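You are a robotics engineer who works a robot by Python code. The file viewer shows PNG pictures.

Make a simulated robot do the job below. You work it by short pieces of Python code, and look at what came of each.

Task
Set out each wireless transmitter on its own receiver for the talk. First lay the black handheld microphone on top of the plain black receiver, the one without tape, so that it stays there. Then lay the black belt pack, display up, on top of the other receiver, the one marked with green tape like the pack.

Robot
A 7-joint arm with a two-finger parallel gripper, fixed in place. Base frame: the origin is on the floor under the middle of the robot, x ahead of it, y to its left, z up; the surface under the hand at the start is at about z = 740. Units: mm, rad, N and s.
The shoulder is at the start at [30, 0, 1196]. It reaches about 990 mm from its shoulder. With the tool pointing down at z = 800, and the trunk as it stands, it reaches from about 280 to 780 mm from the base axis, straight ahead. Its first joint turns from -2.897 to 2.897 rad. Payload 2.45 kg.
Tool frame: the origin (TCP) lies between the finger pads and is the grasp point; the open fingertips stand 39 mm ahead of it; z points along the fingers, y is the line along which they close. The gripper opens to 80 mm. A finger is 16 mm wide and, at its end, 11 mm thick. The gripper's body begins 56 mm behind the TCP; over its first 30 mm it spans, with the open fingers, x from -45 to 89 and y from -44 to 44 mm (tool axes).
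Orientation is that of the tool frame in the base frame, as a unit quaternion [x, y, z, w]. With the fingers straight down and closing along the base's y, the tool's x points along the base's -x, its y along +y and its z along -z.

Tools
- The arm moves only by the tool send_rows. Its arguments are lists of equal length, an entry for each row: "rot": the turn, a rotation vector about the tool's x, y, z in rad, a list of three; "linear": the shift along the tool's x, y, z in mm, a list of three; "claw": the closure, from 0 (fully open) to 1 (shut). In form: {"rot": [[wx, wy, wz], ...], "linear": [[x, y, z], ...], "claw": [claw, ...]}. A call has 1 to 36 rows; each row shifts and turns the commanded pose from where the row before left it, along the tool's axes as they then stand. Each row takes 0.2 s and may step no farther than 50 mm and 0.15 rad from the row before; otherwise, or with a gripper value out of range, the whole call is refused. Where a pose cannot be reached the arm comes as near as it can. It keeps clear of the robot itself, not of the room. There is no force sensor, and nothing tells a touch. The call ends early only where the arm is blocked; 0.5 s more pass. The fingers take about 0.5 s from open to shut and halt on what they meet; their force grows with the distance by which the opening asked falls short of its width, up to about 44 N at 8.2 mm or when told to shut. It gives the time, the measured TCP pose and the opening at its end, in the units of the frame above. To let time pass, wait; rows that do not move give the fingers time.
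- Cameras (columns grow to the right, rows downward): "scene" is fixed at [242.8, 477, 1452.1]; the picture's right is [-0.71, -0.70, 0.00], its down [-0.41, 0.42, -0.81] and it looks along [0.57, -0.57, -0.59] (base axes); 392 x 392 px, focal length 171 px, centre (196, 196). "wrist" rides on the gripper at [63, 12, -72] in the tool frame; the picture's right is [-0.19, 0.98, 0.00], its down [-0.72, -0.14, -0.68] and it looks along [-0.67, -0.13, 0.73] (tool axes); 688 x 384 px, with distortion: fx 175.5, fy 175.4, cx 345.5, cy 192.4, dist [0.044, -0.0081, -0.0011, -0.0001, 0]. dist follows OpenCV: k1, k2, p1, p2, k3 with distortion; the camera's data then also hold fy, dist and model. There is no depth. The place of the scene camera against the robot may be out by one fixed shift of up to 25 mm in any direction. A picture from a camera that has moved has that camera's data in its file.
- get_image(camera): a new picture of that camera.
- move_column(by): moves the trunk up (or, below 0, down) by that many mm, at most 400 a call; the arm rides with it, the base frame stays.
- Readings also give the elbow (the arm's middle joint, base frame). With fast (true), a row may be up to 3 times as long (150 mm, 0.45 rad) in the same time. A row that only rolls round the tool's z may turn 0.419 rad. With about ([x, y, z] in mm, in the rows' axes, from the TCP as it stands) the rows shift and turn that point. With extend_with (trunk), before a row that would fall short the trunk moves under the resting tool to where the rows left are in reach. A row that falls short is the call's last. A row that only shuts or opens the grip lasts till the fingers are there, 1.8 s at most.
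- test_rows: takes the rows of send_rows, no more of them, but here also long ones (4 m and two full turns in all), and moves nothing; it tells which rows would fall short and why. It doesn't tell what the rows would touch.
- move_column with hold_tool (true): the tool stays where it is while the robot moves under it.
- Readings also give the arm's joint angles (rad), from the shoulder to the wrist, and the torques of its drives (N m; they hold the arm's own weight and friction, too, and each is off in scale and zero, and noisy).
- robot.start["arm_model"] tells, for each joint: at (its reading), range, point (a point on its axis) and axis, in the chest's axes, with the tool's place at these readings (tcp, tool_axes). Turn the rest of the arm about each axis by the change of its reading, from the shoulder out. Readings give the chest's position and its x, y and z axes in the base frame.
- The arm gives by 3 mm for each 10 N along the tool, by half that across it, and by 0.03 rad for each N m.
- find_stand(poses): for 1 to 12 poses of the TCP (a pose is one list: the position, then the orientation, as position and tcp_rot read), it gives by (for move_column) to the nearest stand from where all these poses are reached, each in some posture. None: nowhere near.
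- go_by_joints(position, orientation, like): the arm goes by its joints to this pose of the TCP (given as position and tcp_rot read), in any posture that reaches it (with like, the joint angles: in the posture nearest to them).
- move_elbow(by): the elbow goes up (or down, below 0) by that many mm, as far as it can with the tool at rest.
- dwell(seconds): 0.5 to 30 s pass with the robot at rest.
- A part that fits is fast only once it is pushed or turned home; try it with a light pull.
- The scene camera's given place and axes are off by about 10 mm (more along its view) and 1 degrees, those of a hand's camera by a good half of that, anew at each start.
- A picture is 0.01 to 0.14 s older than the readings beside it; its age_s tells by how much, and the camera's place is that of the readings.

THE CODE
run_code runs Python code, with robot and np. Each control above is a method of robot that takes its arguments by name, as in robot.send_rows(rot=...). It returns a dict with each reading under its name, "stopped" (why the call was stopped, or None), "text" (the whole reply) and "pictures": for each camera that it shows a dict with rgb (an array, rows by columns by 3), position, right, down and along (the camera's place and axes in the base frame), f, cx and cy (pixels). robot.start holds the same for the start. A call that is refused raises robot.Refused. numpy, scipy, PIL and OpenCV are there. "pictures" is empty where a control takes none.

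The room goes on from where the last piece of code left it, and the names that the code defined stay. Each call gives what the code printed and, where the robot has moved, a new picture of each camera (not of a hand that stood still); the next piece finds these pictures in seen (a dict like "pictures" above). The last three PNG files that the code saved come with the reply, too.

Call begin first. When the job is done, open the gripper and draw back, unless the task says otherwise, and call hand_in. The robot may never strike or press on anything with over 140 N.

Request:
begin()

```text
The code runs in /workdir/runs/start0.
t: 0.0
position: [386.8, -312.1, 1008.2]
tcp_rot: [0.0, 1.0, 0.0, 0.0]
gripper_width: 80.0
joint angles: [0.744, 0.571, 0.031, 2.049, -0.033, 0.522, -0.688]
joint torques: [0.29, -16.74, 0.52, -7.67, 0.06, -0.24, -0.31]
elbow: [216.0, -169.3, 1516.0]
trunk travel left (down, up): [-225.0, 315.0]
chest position: [1.0, -1.9, 1196.1]
chest axes: [[1.0, 0.0001, -0.0003], [-0.0001, 1.0, 0.0001], [0.0003, -0.0001, 1.0]]
at 0 s; pictures: scene, wrist
```

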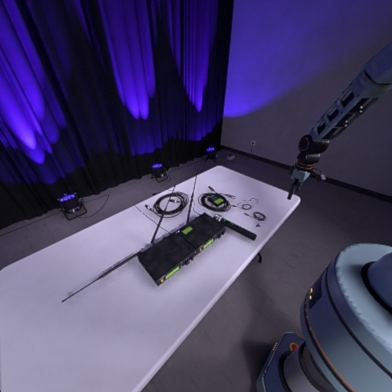

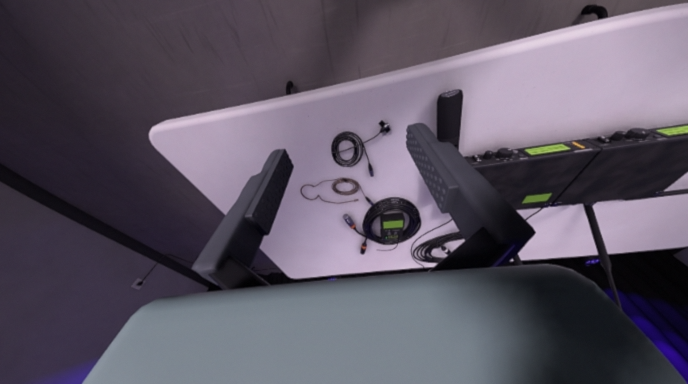

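```python
from PIL import Image
import cv2, os
print(robot.start.keys())
for k,v in robot.start.items():
    if k!='pictures': print(k, v)
for c,p in robot.start['pictures'].items():
    print(c,{k:v for k,v in p.items() if k!='rgb'})
def up(p,name,s=3,box=None,gam=1.0):
    a=p['rgb'] if isinstance(p,dict) else p
    if box is not None: a=a[box[1]:box[3],box[0]:box[2]]
    a=(255*(a/255.)**gam).astype(np.uint8)
    Image.fromarray(cv2.resize(a,None,fx=s,fy=s,interpolation=cv2.INTER_CUBIC)).save(name)
up(robot.start['pictures']['scene'],'a.png',6,(110,150,310,310),0.7)
up(robot.start['pictures']['wrist'],'b.png',3,(280,60,688,300),0.7)
```

```text
dict_keys(['stopped', 'text', 't', 'position', 'tcp_rot', 'gripper_width', 'joint angles', 'joint torques', 'elbow', 'trunk travel left (down, up)', 'chest position', 'chest axes', 'pictures', 'arm_model'])
stopped None
text t: 0.0
position: [386.8, -312.1, 1008.2]
tcp_rot: [0.0, 1.0, 0.0, 0.0]
gripper_width: 80.0
joint angles: [0.744, 0.571, 0.031, 2.049, -0.033, 0.522, -0.688]
joint torques: [0.29, -16.74, 0.52, -7.67, 0.06, -0.24, -0.31]
elbow: [216.0, -169.3, 1516.0]
trunk travel left (down, up): [-225.0, 315.0]
chest position: [1.0, -1.9, 1196.1]
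chest axes: [[1.0, 0.0001, -0.0003], [-0.0001, 1.0, 0.0001], [0.0003, -0.0001, 1.0]]
t 0.0
position [386.8, -312.1, 1008.2]
tcp_rot [0.0, 1.0, 0.0, 0.0]
gripper_width 80.0
joint angles [0.744, 0.571, 0.031, 2.049, -0.033, 0.522, -0.688]
joint torques [0.29, -16.74, 0.52, -7.67, 0.06, -0.24, -0.31]
elbow [216.0, -169.3, 1516.0]
trunk travel left (down, up) [-225.0, 315.0]
chest position [1.0, -1.9, 1196.1]
chest axes [[1.0, 0.0001, -0.0003], [-0.0001, 1.0, 0.0001], [0.0003, -0.0001, 1.0]]
arm_model {'at': [0.74386, 0.57107, 0.03107, 2.04867, -0.03386, 0.52238, -0.68853], 'range': [[-2.86234, 2.86234], [-1.46608, 2.05949], [-2.56563, 2.56563], [0.03491, 2.56563], [-2.86234, 2.86234], [-2.00713, 2.00713], [-3.00197, 3.00197]], 'point': [[29.7, 0.1, -172.8], [29.7, 0.1, 0.3], [78.0, -44.4, 102.7], [216.2, -169.9, 320.3], [288.0, -230.7, 236.2], [386.1, -311.4, 15.6], [386.1, -311.4, -54.4]], 'axis': [[0.0003, -0.0001, -1.0], [0.6772, 0.7358, 0.0001], [0.3975, -0.3659, 0.8415], [0.6575, 0.7532, 0.017], [0.3855, -0.317, -0.8665], [0.6353, 0.7723, 0.0001], [0.0003, -0.0001, -1.0]], 'slides': [False, False, False, False, False, False, False], 'tcp': [386.2, -311.4, -188.1], 'tool_axes': [[-1.0, -0.0001, -0.0003], [-0.0001, 1.0, -0.0001], [0.0003, -0.0001, -1.0]]}
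scene {'position': array([ 242.8,  477. , 1452.1]), 'right': array([-0.7103, -0.7039,  0.    ]), 'down': array([-0.4135,  0.4172, -0.8093]), 'along': array([ 0.5697, -0.5748, -0.5873]), 'f': 171.0, 'cx': 196.0, 'cy': 196.0, 'age_s': 0.033}
wrist {'position': array([ 324.4, -298.9, 1080. ]), 'right': array([ 0.1945,  0.9809, -0.001 ]), 'down': array([ 0.7189, -0.1419,  0.6806]), 'along': array([ 0.6674, -0.1332, -0.7327]), 'f': 175.5, 'cx': 345.5, 'cy': 192.4, 'fy': 175.4, 'dist': array([ 0.044 , -0.0081, -0.0011, -0.0001,  0.    ]), 'model': 'radial', 'age_s': 0.025}
at 0 s; pictures: a.png, b.png
```

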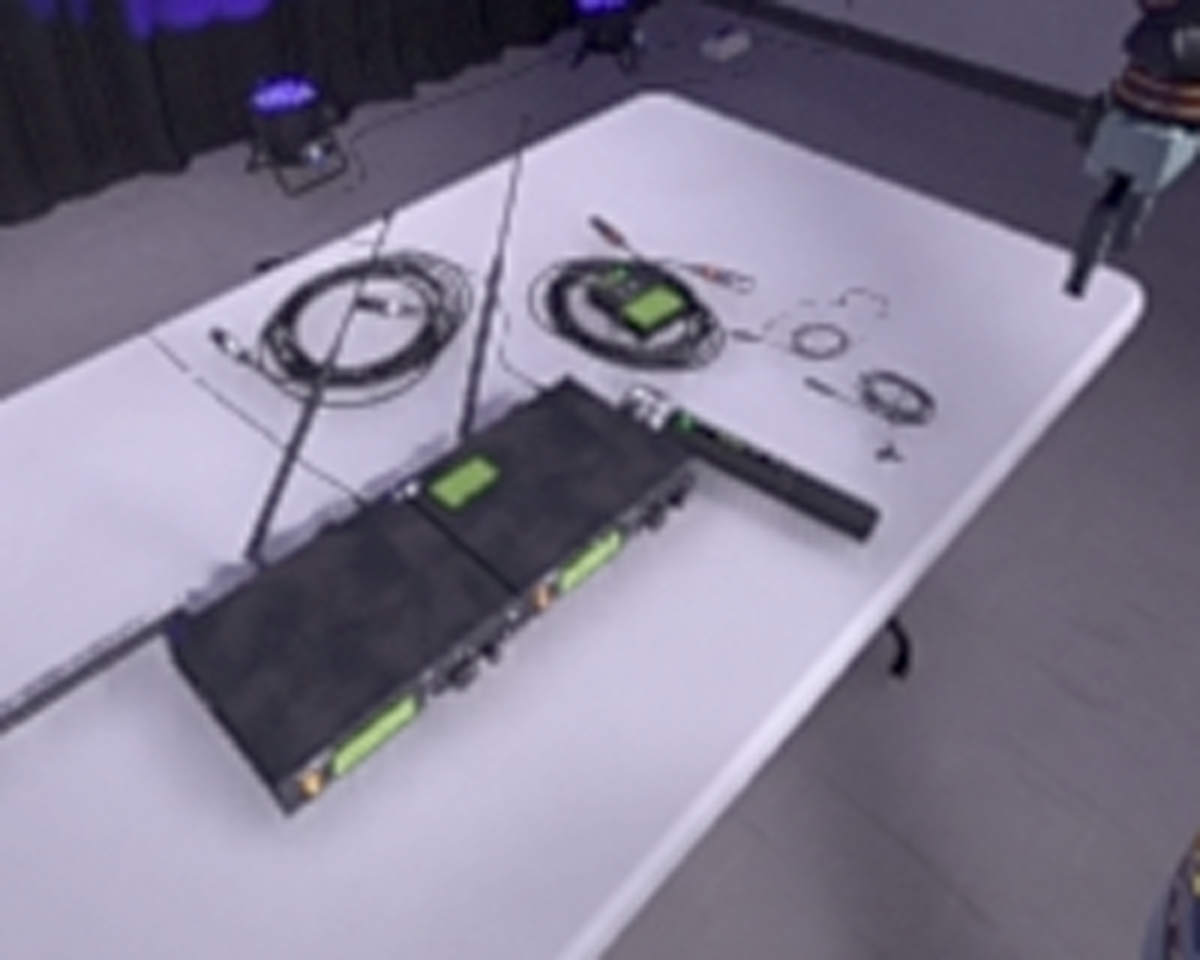

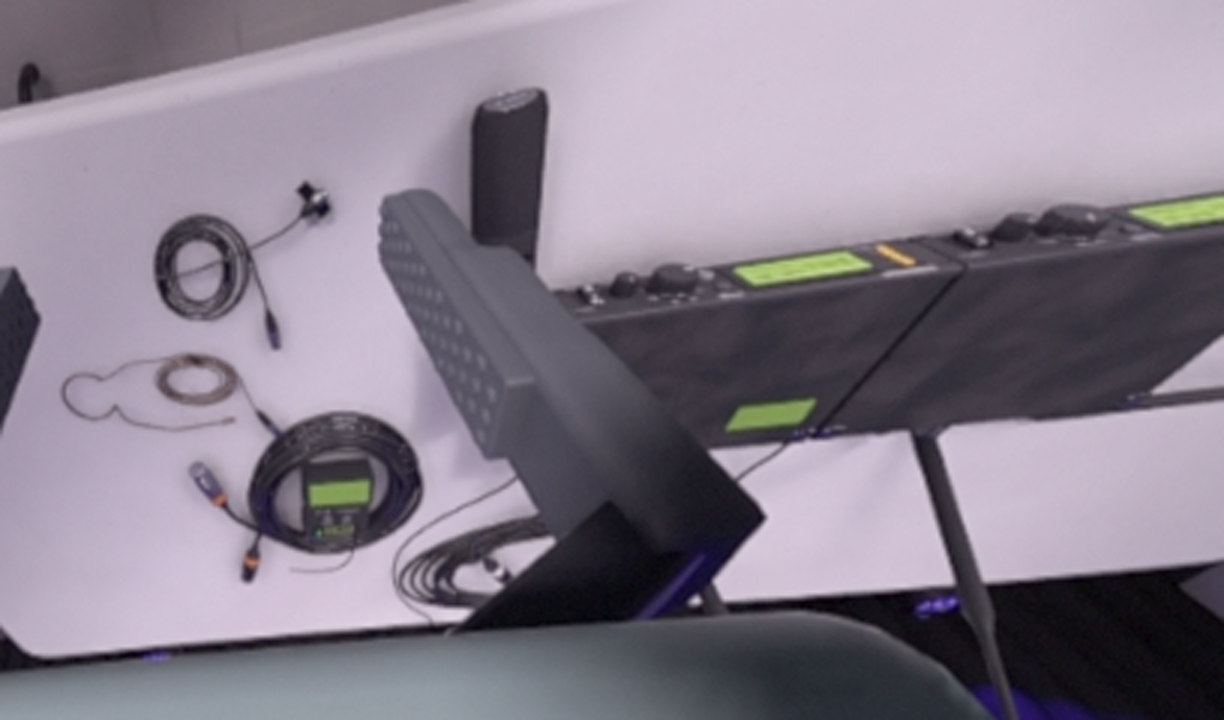

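```python
from scipy.spatial.transform import Rotation as R, Slerp
np.set_printoptions(precision=1,suppress=True)
def ray(p,u,v):
    if 'dist' in p:
        K=np.array([[p['f'],0,p['cx']],[0,p['fy'],p['cy']],[0,0,1.]])
        xy=cv2.undistortPointsIter(np.array([[[u,v]]],float),K,np.array(p['dist']),None,None,(3,100,1e-9))[0,0]
    else:
        xy=((u-p['cx'])/p['f'],(v-p['cy'])/p['f'])
    d=xy[0]*np.array(p['right'])+xy[1]*np.array(p['down'])+np.array(p['along'])
    return np.array(p['position'],float),d/np.linalg.norm(d)
def onz(p,u,v,z):
    o,d=ray(p,u,v); return o+d*(z-o[2])/d[2]
def proj(p,X):
    X=np.atleast_2d(np.array(X,float))-p['position']
    c=np.stack([X@p['right'],X@p['down'],X@p['along']],1)
    x=c[:,0]/c[:,2];y=c[:,1]/c[:,2]
    if 'dist' in p:
        k1,k2,p1,p2,k3=p['dist'];r2=x*x+y*y
        s=1+k1*r2+k2*r2*r2+k3*r2**3
        x,y=x*s+2*p1*x*y+p2*(r2+2*x*x),y*s+p1*(r2+2*y*y)+2*p2*x*y
    return np.stack([x*p['f']+p['cx'],y*p.get('fy',p['f'])+p['cy']],1)
def tri(obs):
    A=np.zeros((3,3));b=np.zeros(3)
    for p,u,v in obs:
        o,d=ray(p,u,v);M=np.eye(3)-np.outer(d,d);A+=M;b+=M@o
    X=np.linalg.solve(A,b)
    return X,[proj(p,X)[0]-(u,v) for p,u,v in obs]
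S0=robot.start['pictures']['scene'];W0=robot.start['pictures']['wrist']
s=lambda x,y:(110+(x+.5)/6-.5,150+(y+.5)/6-.5)
w=lambda x,y:(280+(x+.5)/3-.5,60+(y+.5)/3-.5)
for n,a,b in [('tape',(463,481),(771,415)),('packdisp',(652,307),(340,493)),('mic end',(870,522),(510,100)),('disp g',(590,562),(802,268)),('lav',(887,452),(313,202)),('seam front',(520,594),(962,268)),('ant base',(253,553),(925,435))]:
    print(n,tri([(S0,*s(*a)),(W0,*w(*b))]))
for n,a in [('FL',(288,795)),('BL',(168,630)),('BR',(570,378)),('FR',(693,463)),('head',(645,407))]:
    print(n,onz(S0,*s(*a),785))
def ortho(p,z,xr,yr,sc=2,gam=0.7):
    # top view: image up = +x, image left = +y
    xs=np.arange(xr[1],xr[0],-1/sc);ys=np.arange(yr[1],yr[0],-1/sc)
    Y,X=np.meshgrid(ys,xs)
    uv=proj(p,np.stack([X.ravel(),Y.ravel(),np.full(X.size,z)],1)).astype(np.float32)
    im=cv2.remap(p['rgb'],uv[:,0].reshape(X.shape),uv[:,1].reshape(X.shape),cv2.INTER_CUBIC)
    im=(255*(im/255.)**gam).astype(np.uint8)
    for x in range(int(np.ceil(xr[0]/50))*50,int(xr[1]),50):
        r=int((xr[1]-x)*sc);cv2.line(im,(0,r),(12,r),(255,255,0),1);cv2.putText(im,str(x),(14,r+4),0,0.45,(255,255,0),1)
        for y in range(int(np.ceil(yr[0]/50))*50,int(yr[1]),50):
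            cv2.drawMarker(im,(int((yr[1]-y)*sc),r),(255,80,0),cv2.MARKER_CROSS,7,1)
    for y in range(int(np.ceil(yr[0]/50))*50,int(yr[1]),50):
        c=int((yr[1]-y)*sc);cv2.line(im,(c,0),(c,12),(255,255,0),1);cv2.putText(im,str(y),(c-15,26),0,0.45,(255,255,0),1)
    return im
Image.fromarray(ortho(S0,785,(300,1000),(-500,600),1.2)).save('a.png')
```

```text
tape (array([705.6,  74.9, 784.5]), [array([0.4, 1.2]), array([-0.3,  2.8])])
packdisp (array([ 756. , -246.6,  774.1]), [array([0.1, 0.6]), array([-0.2,  1.4])])
mic end (array([ 438.5, -152.9,  765.5]), [array([0.8, 0.7]), array([-0.4,  3.7])])
disp g (array([581.3,  48.4, 765. ]), [array([0.5, 0.9]), array([-0.6,  2.6])])
lav (array([ 476.4, -254.7,  750.7]), [array([0.4, 0.4]), array([0. , 1.8])])
seam front (array([588.9, 121.5, 782.6]), [array([0.7, 1.3]), array([-1. ,  3.7])])
ant base (array([786.6, 238.6, 761.3]), [array([0.4, 1.3]), array([-0.3,  2.7])])
FL [592.3 338.4 785. ]
BL [760.3 329.3 785. ]
BR [737.7 -93.8 785. ]
FR [583.7 -86.9 785. ]
head [ 659.7 -113.3  785. ]
at 0 s; pictures: a.png
```

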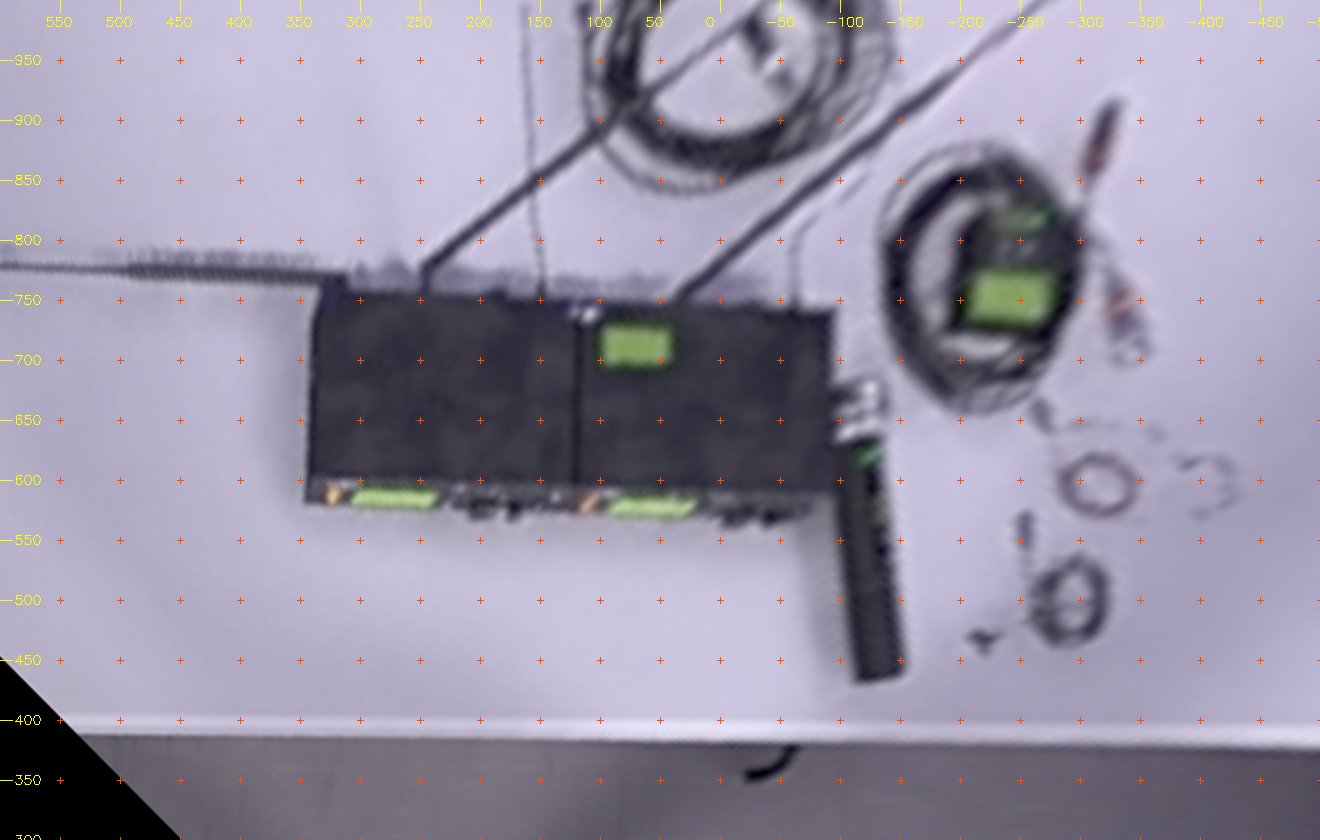

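```python
st={'p':np.array(robot.start['position']),'R':R.from_quat(robot.start['tcp_rot']),'claw':0.0,'last':robot.start}
DOWN=R.from_quat([0,1,0,0])
def ori(yaw=0,pitch=0,roll=0):
    # yaw about base z; pitch>0: fingers lean forward (+x); 
    return R.from_euler('z',yaw,degrees=True)*R.from_euler('y',-pitch,degrees=True)*R.from_euler('x',roll,degrees=True)*DOWN
def plan(p,Rt=None,step=25,rs=0.1,claw=None,p0=None,R0=None,ease=True):
    p0=st['p'] if p0 is None else p0;R0=st['R'] if R0 is None else R0
    p=np.array(p,float);Rt=R0 if Rt is None else Rt
    dv=(R0.inv()*Rt).as_rotvec()
    n=max(1,int(np.ceil(max(np.linalg.norm(p-p0)/step,np.linalg.norm(dv)/rs))))
    if ease and n>=2:
        wts=np.array([0.35,0.7]+[1]*(n-1)+[0.7,0.35])
    else: wts=np.ones(n)
    ts=np.concatenate([[0],np.cumsum(wts)/wts.sum()])
    rot=[];lin=[]
    for a,b in zip(ts[:-1],ts[1:]):
        Ra=R0*R.from_rotvec(dv*a)
        lin.append(Ra.inv().apply((p-p0)*(b-a)).tolist());rot.append((dv*(b-a)).tolist())
    return dict(rot=rot,linear=lin,claw=[st['claw'] if claw is None else claw]*len(rot))
def show(r):
    print('t',r['t'],'pos',r['position'],'q',r['tcp_rot'],'w',r['gripper_width'],'stop',r['stopped'],'\n  J',r['joint angles'],'T',r['joint torques'],'elbow',r['elbow'])
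def sync(r):
    st['p']=np.array(r['position']);st['R']=R.from_quat(r['tcp_rot']);st['last']=r
def go(p,Rt=None,step=25,rs=0.1,claw=None,quiet=False):
    rows=plan(p,Rt,step,rs,claw)
    n=len(rows['rot'])
    for i in range(0,n,36):
        r=robot.send_rows(**{k:v[i:i+36] for k,v in rows.items()})
        if r['stopped']: 
            print('STOPPED',r['text']);sync(r);return r
    st['p']=np.array(p,float);st['R']=st['R'] if Rt is None else Rt;st['last']=r
    if claw is not None: st['claw']=claw
    if not quiet: show(r)
    return r
def test(p,Rt=None):
    rows=plan(p,Rt,45,0.14,ease=False)
    print(robot.test_rows(**rows)['text'])
def grip(c,n=3):
    r=robot.send_rows(rot=[[0,0,0]]*n,linear=[[0,0,0]]*n,claw=[c]*n);st['claw']=c;st['last']=r;show(r);return r
def pic(c='wrist'):
    return robot.get_image(camera=c)['pictures'][c]
r=go([470,-140,950],DOWN)
print(r['text'])
W1=pic();up(W1,'a.png',2,None,0.7)
```

```text
t 2.8 pos [471.1, -140.0, 948.1] q [0.0, 1.0, 0.0, 0.0] w 80.0 stop None 
  J [0.305, 0.682, -0.002, 2.08, 0.003, 0.379, -0.309] T [0.62, -17.2, 0.45, -6.4, 0.09, -0.33, -0.35] elbow [302.5, -86.3, 1487.6]
t: 2.8
position: [471.1, -140.0, 948.1]
tcp_rot: [0.0, 1.0, 0.0, 0.0]
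gripper_width: 80.0
joint angles: [0.305, 0.682, -0.002, 2.08, 0.003, 0.379, -0.309]
joint torques: [0.62, -17.2, 0.45, -6.4, 0.09, -0.33, -0.35]
elbow: [302.5, -86.3, 1487.6]
joints allow a turn about the tool's z of: [4.363, -3.665]
trunk travel left (down, up): [-225.0, 315.0]
chest position: [1.0, -1.9, 1196.1]
chest axes: [[1.0, 0.0001, -0.0003], [-0.0001, 1.0, 0.0001], [0.0003, -0.0001, 1.0]]
at 3 s; pictures: scene, wrist, a.png
```

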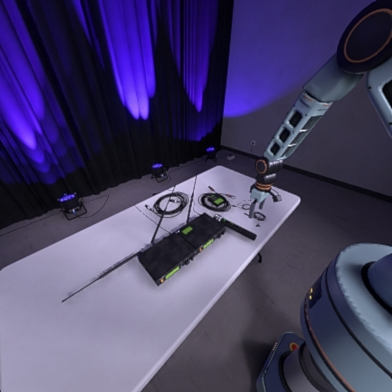

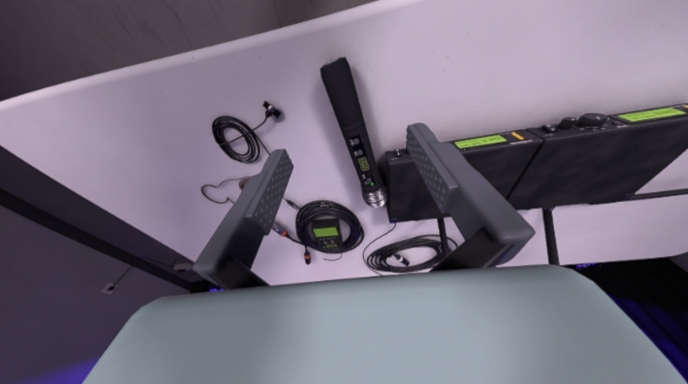

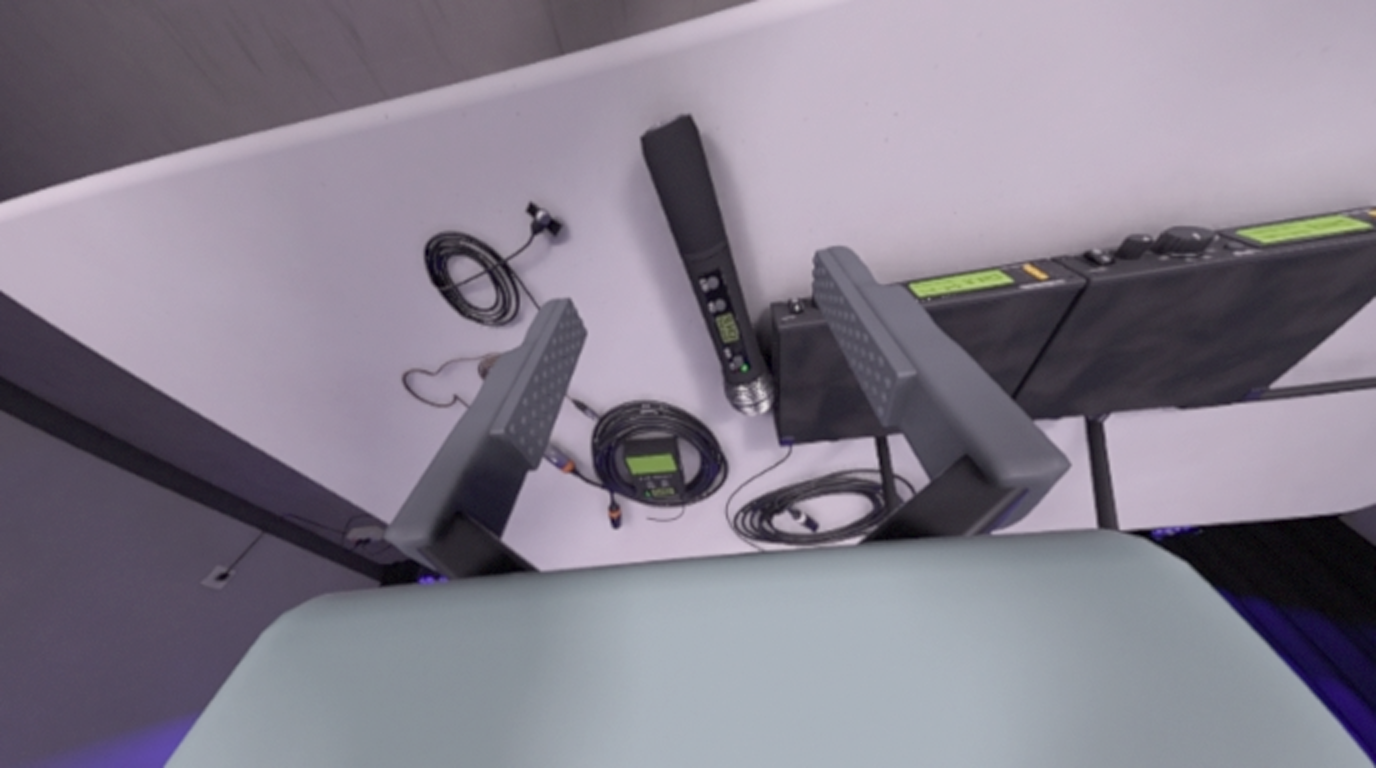

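```python
r=go([570,-140,880],DOWN)
W2=pic();up(W2,'a.png',4,(230,0,520,260),0.6)
Image.fromarray(np.hstack([ortho(W1,760,(400,750),(-230,-30),2.5,0.6),ortho(W2,760,(400,750),(-230,-30),2.5,0.6)])).save('b.png')
```

```text
t 4.9 pos [569.9, -139.5, 878.6] q [0.0, 1.0, 0.0, -0.001] w 80.0 stop None 
  J [0.25, 0.953, -0.007, 1.723, 0.01, 0.468, -0.264] T [0.83, -20.79, 0.26, -7.15, 0.06, -0.35, -0.3] elbow [368.9, -84.1, 1397.2]
at 5 s; pictures: scene, wrist, a.png, b.png
```

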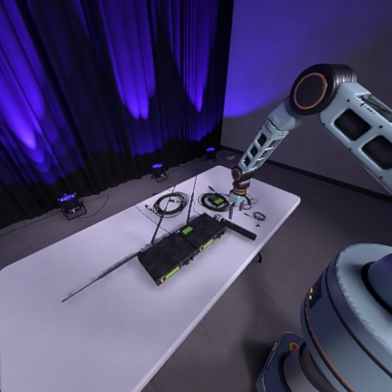

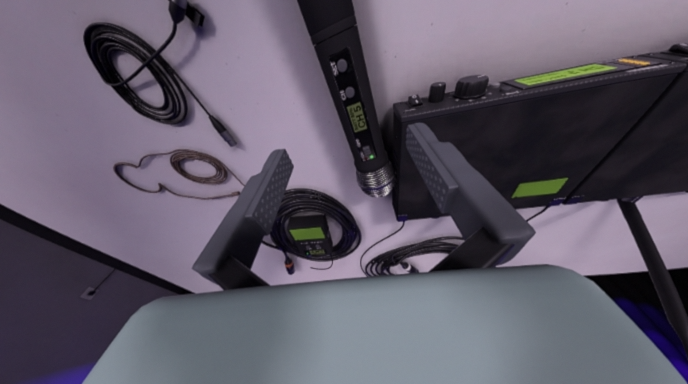

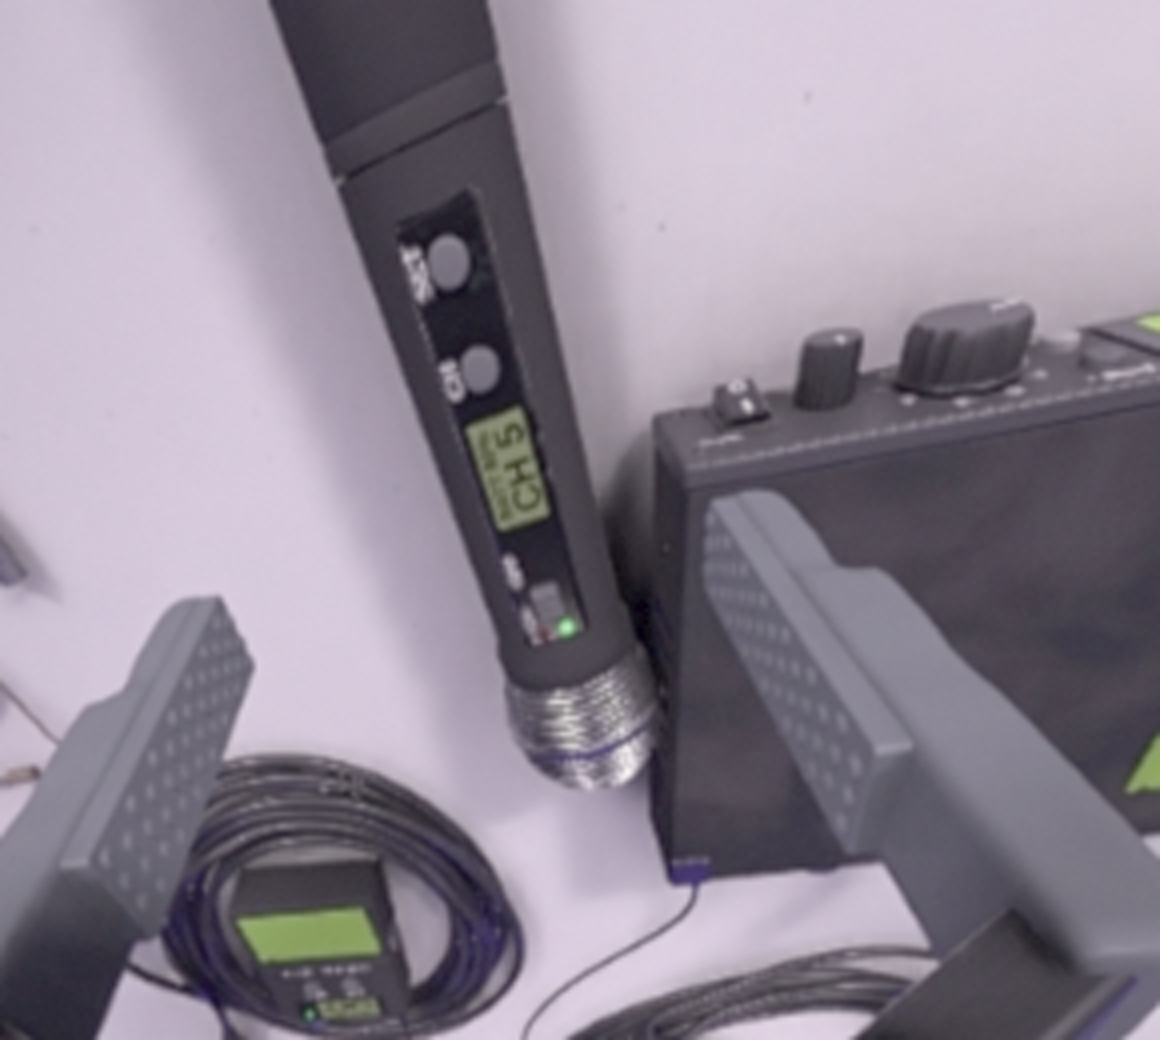

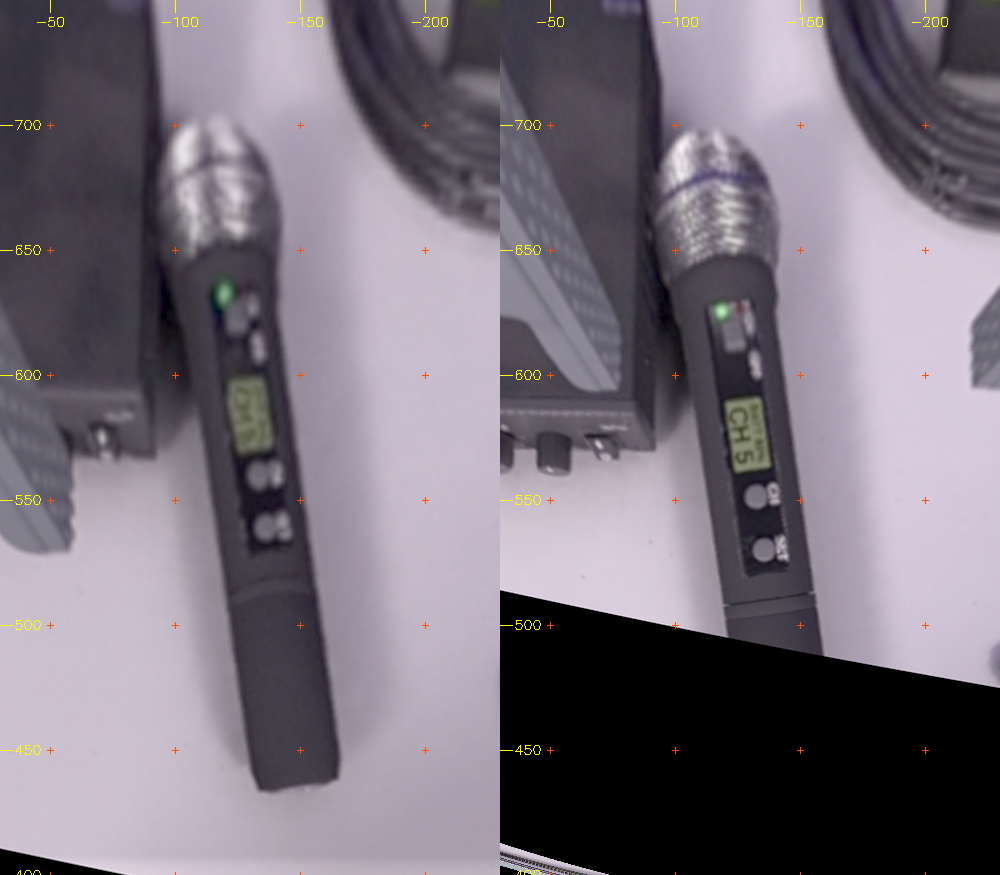

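```python
r=go([500,-100,950],DOWN,quiet=True)
r=go([500,60,950],DOWN)
W3=pic();up(W3,'a.png',2,None,0.6)
r=go([520,230,950],DOWN)
W4=pic();up(W4,'b.png',2,None,0.6)
S1=pic('scene');up(S1,'c.png',5,(50,140,290,320),0.7)
```

```text
t 9.3 pos [500.6, 62.3, 948.7] q [0.0, 1.0, -0.001, 0.0] w 80.0 stop None 
  J [-0.166, 0.698, -0.044, 2.04, 0.068, 0.403, 0.072] T [0.27, -17.84, 0.06, -6.3, 0.1, -0.17, -0.29] elbow [317.0, 48.4, 1484.6]
t 11.8 pos [519.4, 229.4, 947.5] q [0.0, 1.0, -0.001, -0.001] w 80.0 stop None 
  J [-0.496, 0.789, -0.075, 1.82, 0.103, 0.538, 0.356] T [0.17, -19.35, -0.21, -7.97, 0.13, -0.31, -0.3] elbow [308.1, 148.1, 1453.3]
at 12 s; pictures: scene, wrist, a.png, b.png, c.png
```

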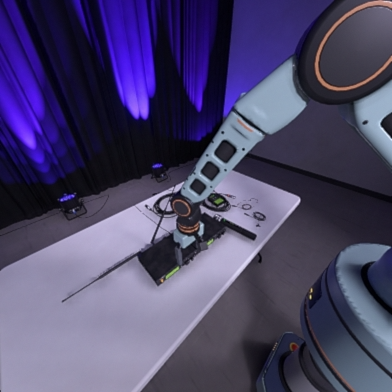

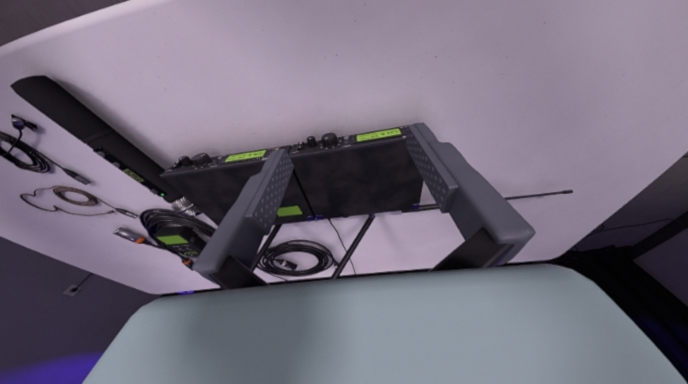

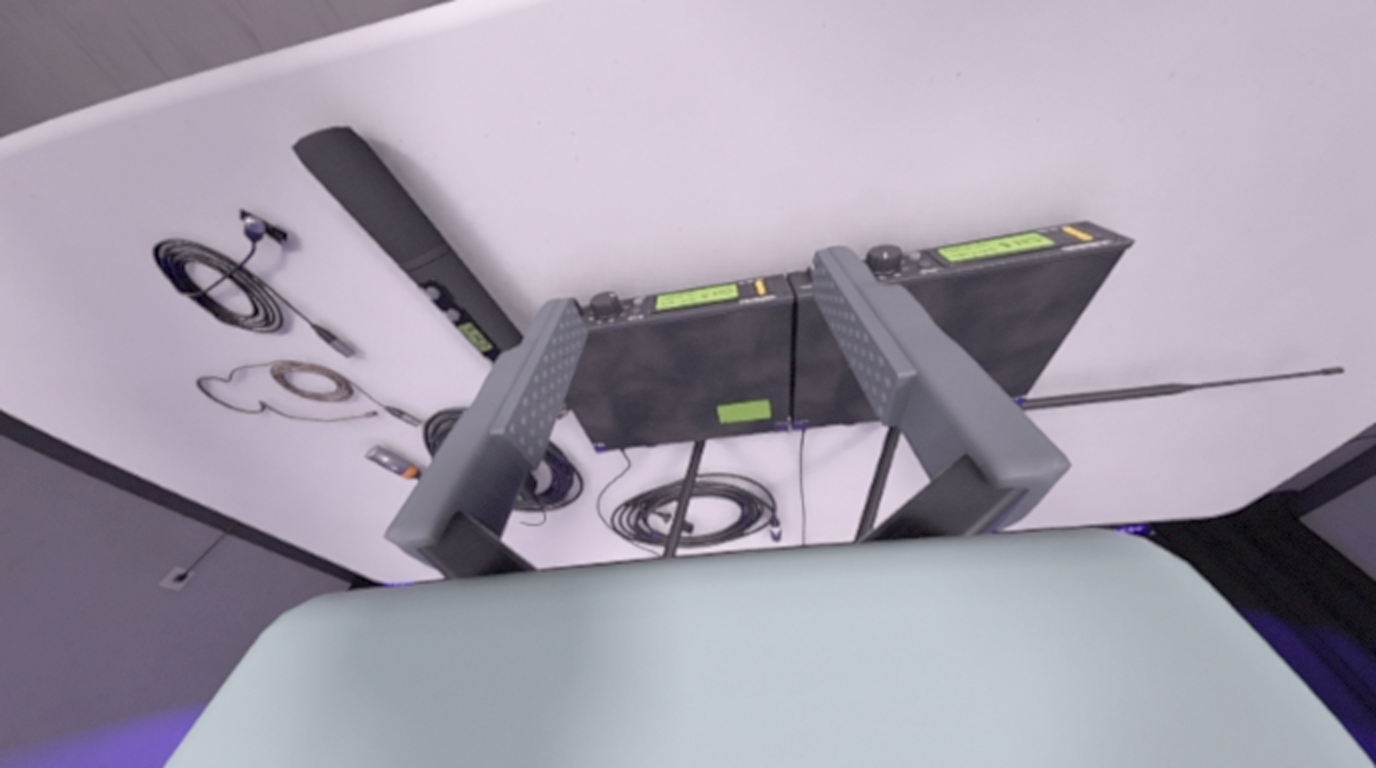

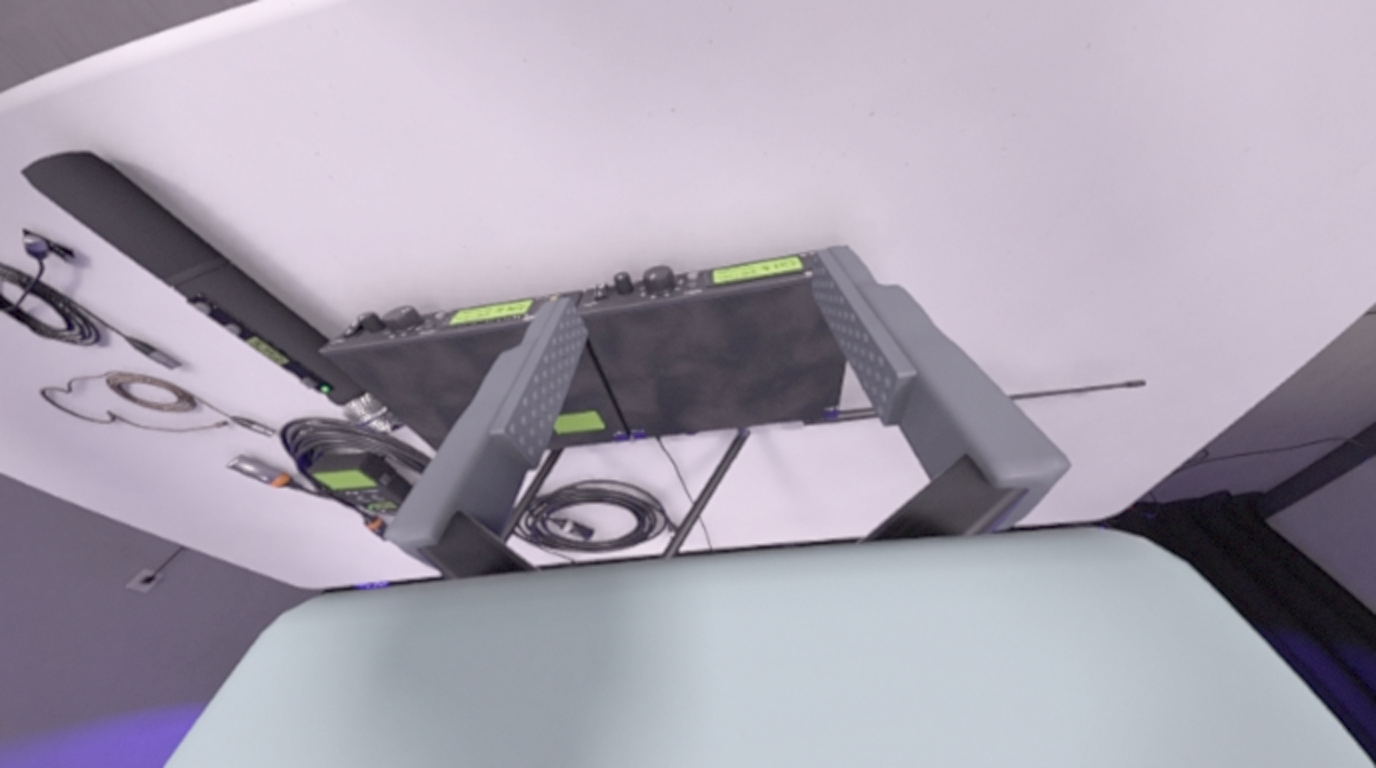

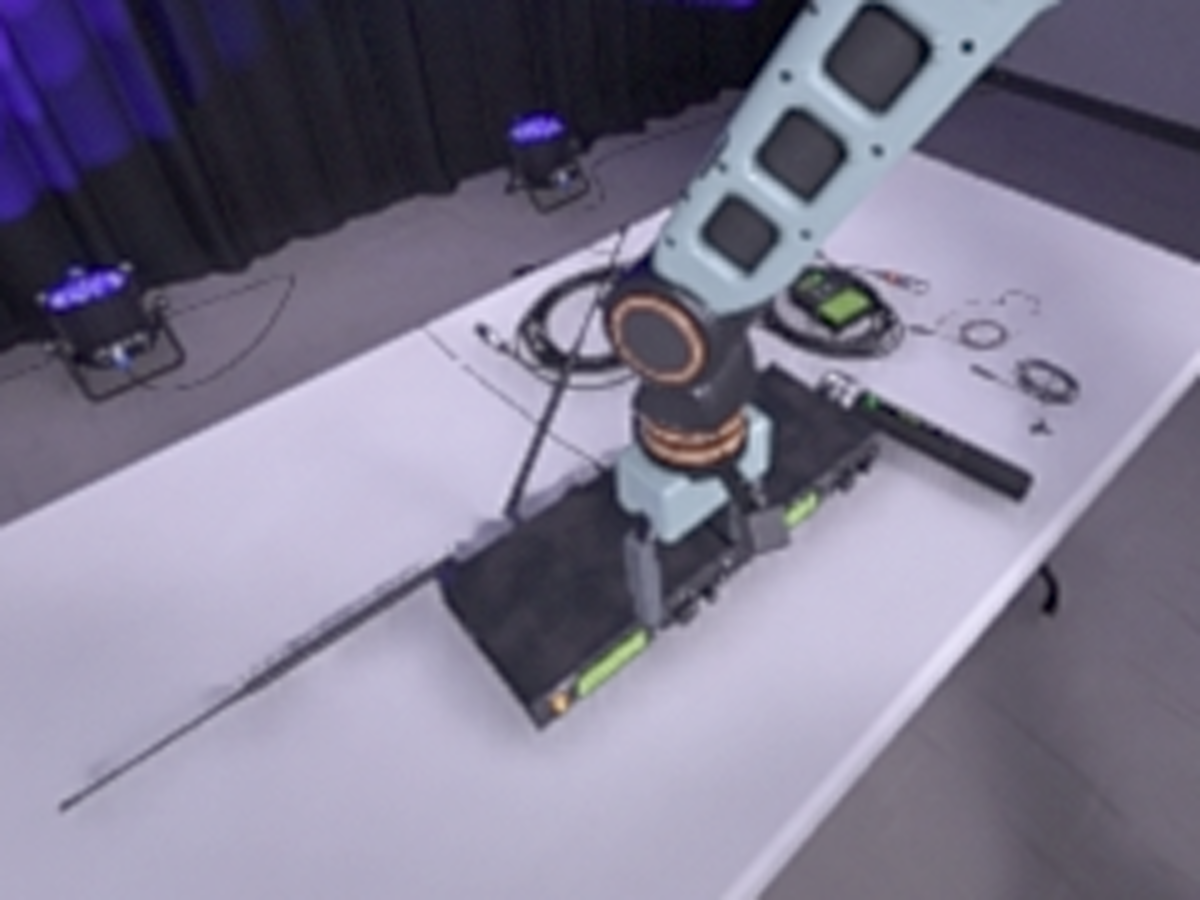

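```python
r=go([600,280,930],ori(-45))
W5=pic();up(W5,'a.png',2,None,0.6)
r=go([620,260,920],ori(-90))
W6=pic();up(W6,'b.png',2,None,0.6)
r=go([560,150,950],ori(0),quiet=True)
r=go([600,120,930],ori(60))
W7=pic();up(W7,'c.png',2,None,0.6)
```

```text
t 15.0 pos [598.3, 278.4, 928.7] q [0.382, 0.924, -0.001, -0.001] w 80.0 stop None 
  J [-0.627, 0.998, -0.267, 1.447, 0.335, 0.745, 1.012] T [0.48, -22.73, -2.62, -9.07, 0.02, -0.33, -0.34] elbow [331.9, 200.3, 1383.8]
t 17.6 pos [620.0, 259.5, 919.2] q [0.708, 0.706, -0.001, -0.001] w 80.0 stop None 
  J [-0.677, 1.066, -0.431, 1.396, 0.541, 0.799, 1.635] T [-0.18, -22.29, -4.58, -9.01, 0.12, -0.19, -0.29] elbow [330.9, 221.8, 1360.3]
t 25.0 pos [598.3, 120.3, 929.6] q [-0.499, 0.866, 0.0, -0.002] w 80.0 stop None 
  J [-0.08, 0.897, 0.182, 1.66, -0.248, 0.613, -0.648] T [0.26, -20.63, 2.19, -8.15, 0.01, -0.35, -0.27] elbow [369.3, 34.5, 1419.9]
at 25 s; pictures: scene, wrist, a.png, b.png, c.png
```

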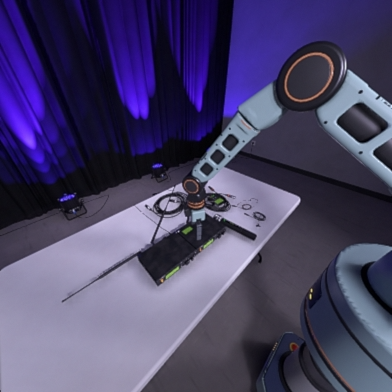

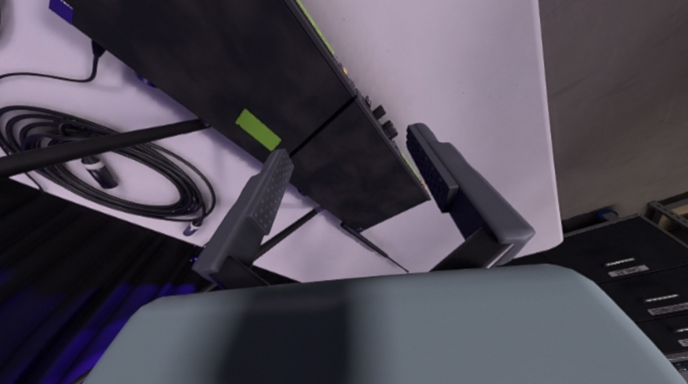

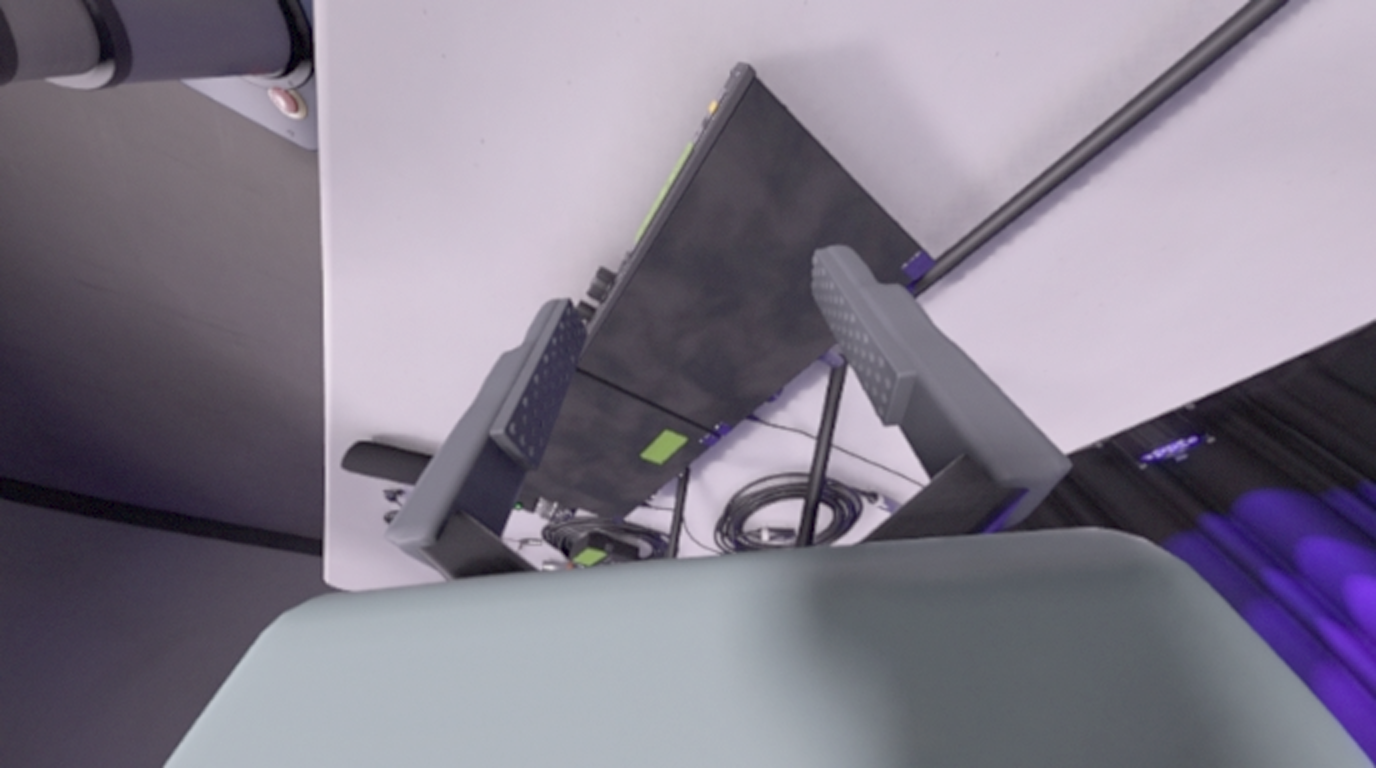

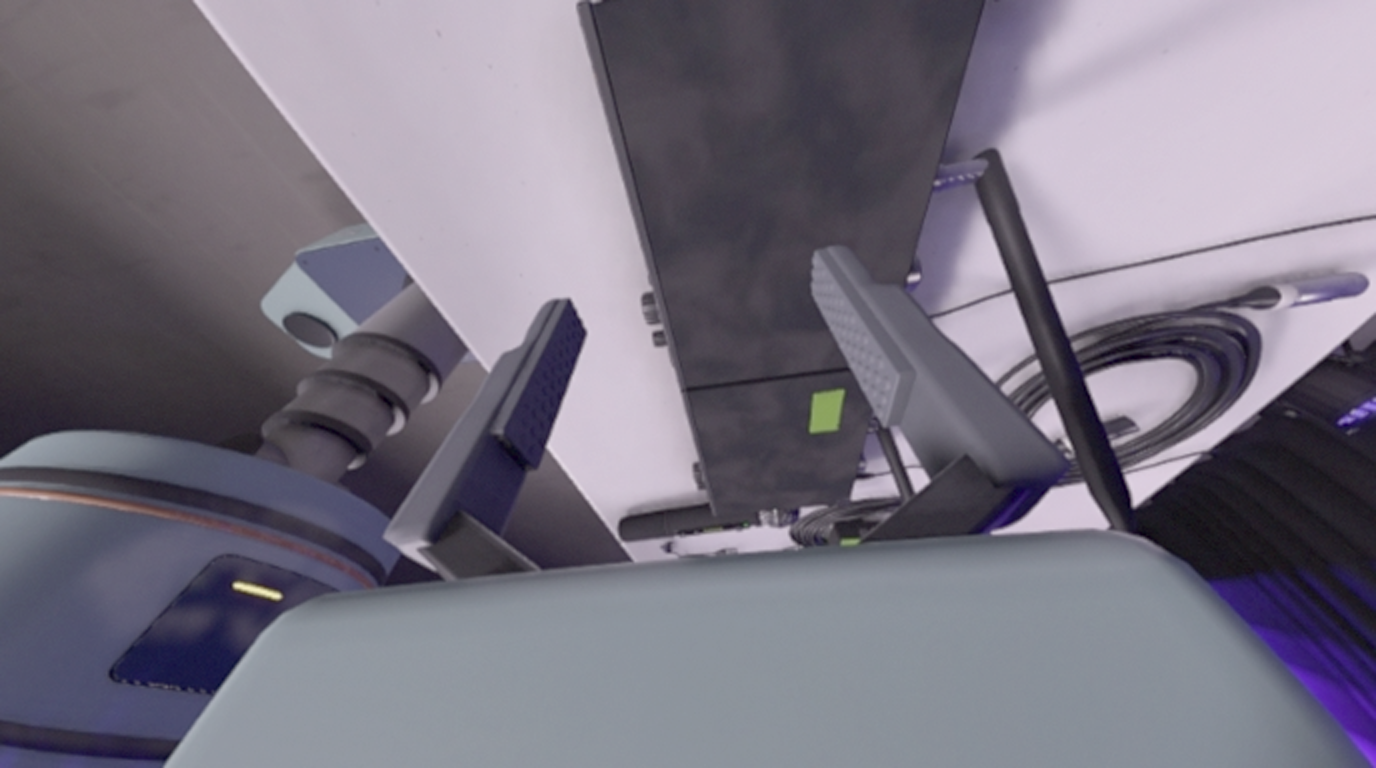

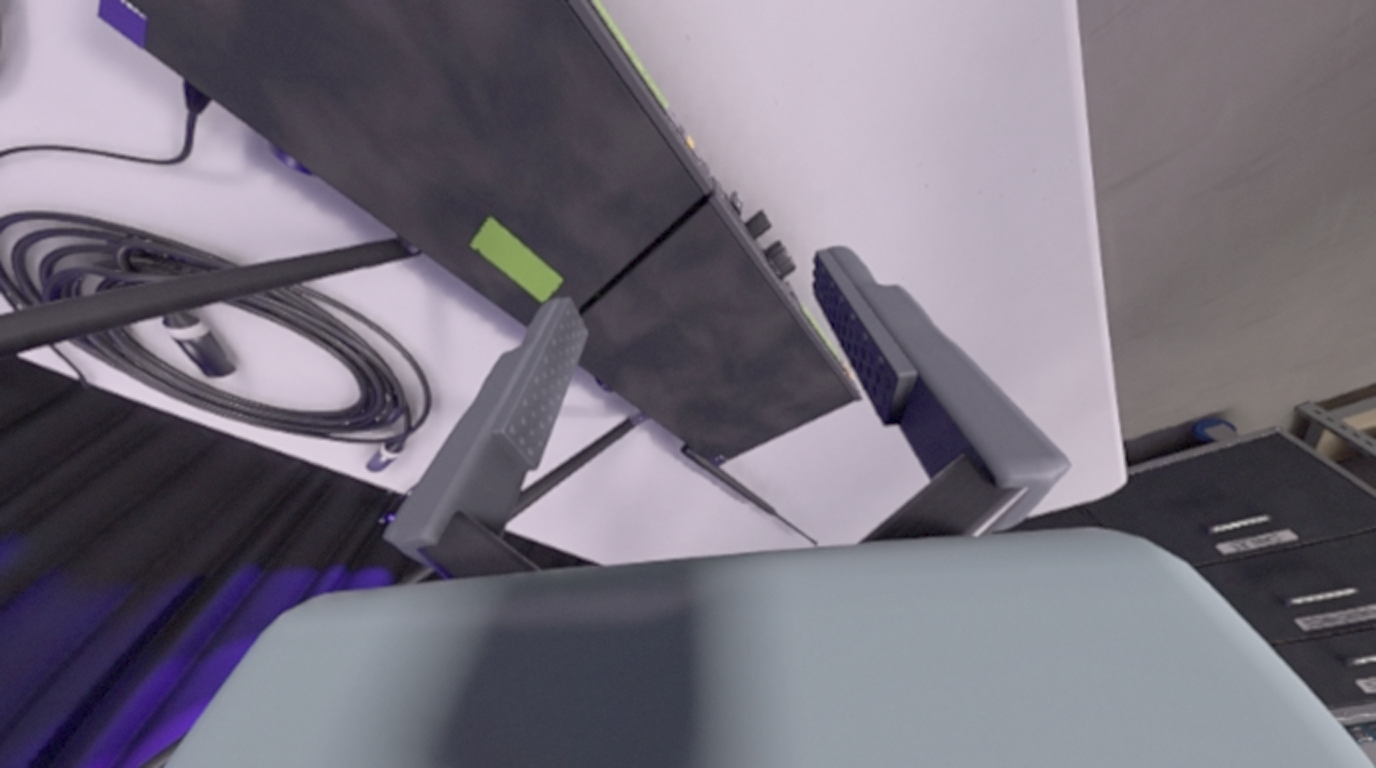

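```python
r=go([540,-50,920],ori(0),quiet=True)
r=go([560,-90,870],ori(-75))
W8=pic();up(W8,'a.png',2,None,0.6)
r=go([560,-140,900],ori(0),quiet=True)
r=go([560,-180,860],ori(85))
W9=pic();up(W9,'b.png',2,None,0.6)
r=go([520,-140,860],ori(8))
W10=pic();up(W10,'c.png',2,None,0.6)
```

```text
t 32.8 pos [560.2, -88.1, 870.0] q [0.61, 0.792, -0.001, 0.002] w 80.0 stop None 
  J [-0.054, 0.97, -0.284, 1.791, 0.55, 0.456, 0.702] T [0.19, -20.09, -3.39, -6.7, 0.02, -0.25, -0.26] elbow [387.3, 6.9, 1391.5]
t 40.6 pos [558.8, -180.0, 858.2] q [-0.674, 0.739, -0.001, -0.002] w 80.0 stop None 
  J [0.539, 1.021, 0.288, 1.702, -0.539, 0.501, -1.381] T [0.92, -20.85, 3.66, -7.28, -0.04, -0.15, -0.26] elbow [347.4, -177.6, 1374.9]
t 44.4 pos [519.5, -140.3, 859.2] q [-0.07, 0.998, 0.001, -0.001] w 80.0 stop None 
  J [0.286, 0.935, 0.009, 1.874, -0.017, 0.333, -0.403] T [0.18, -19.46, 0.3, -5.97, -0.02, -0.22, -0.36] elbow [365.1, -97.3, 1405.0]
at 44 s; pictures: scene, wrist, a.png, b.png, c.png
```

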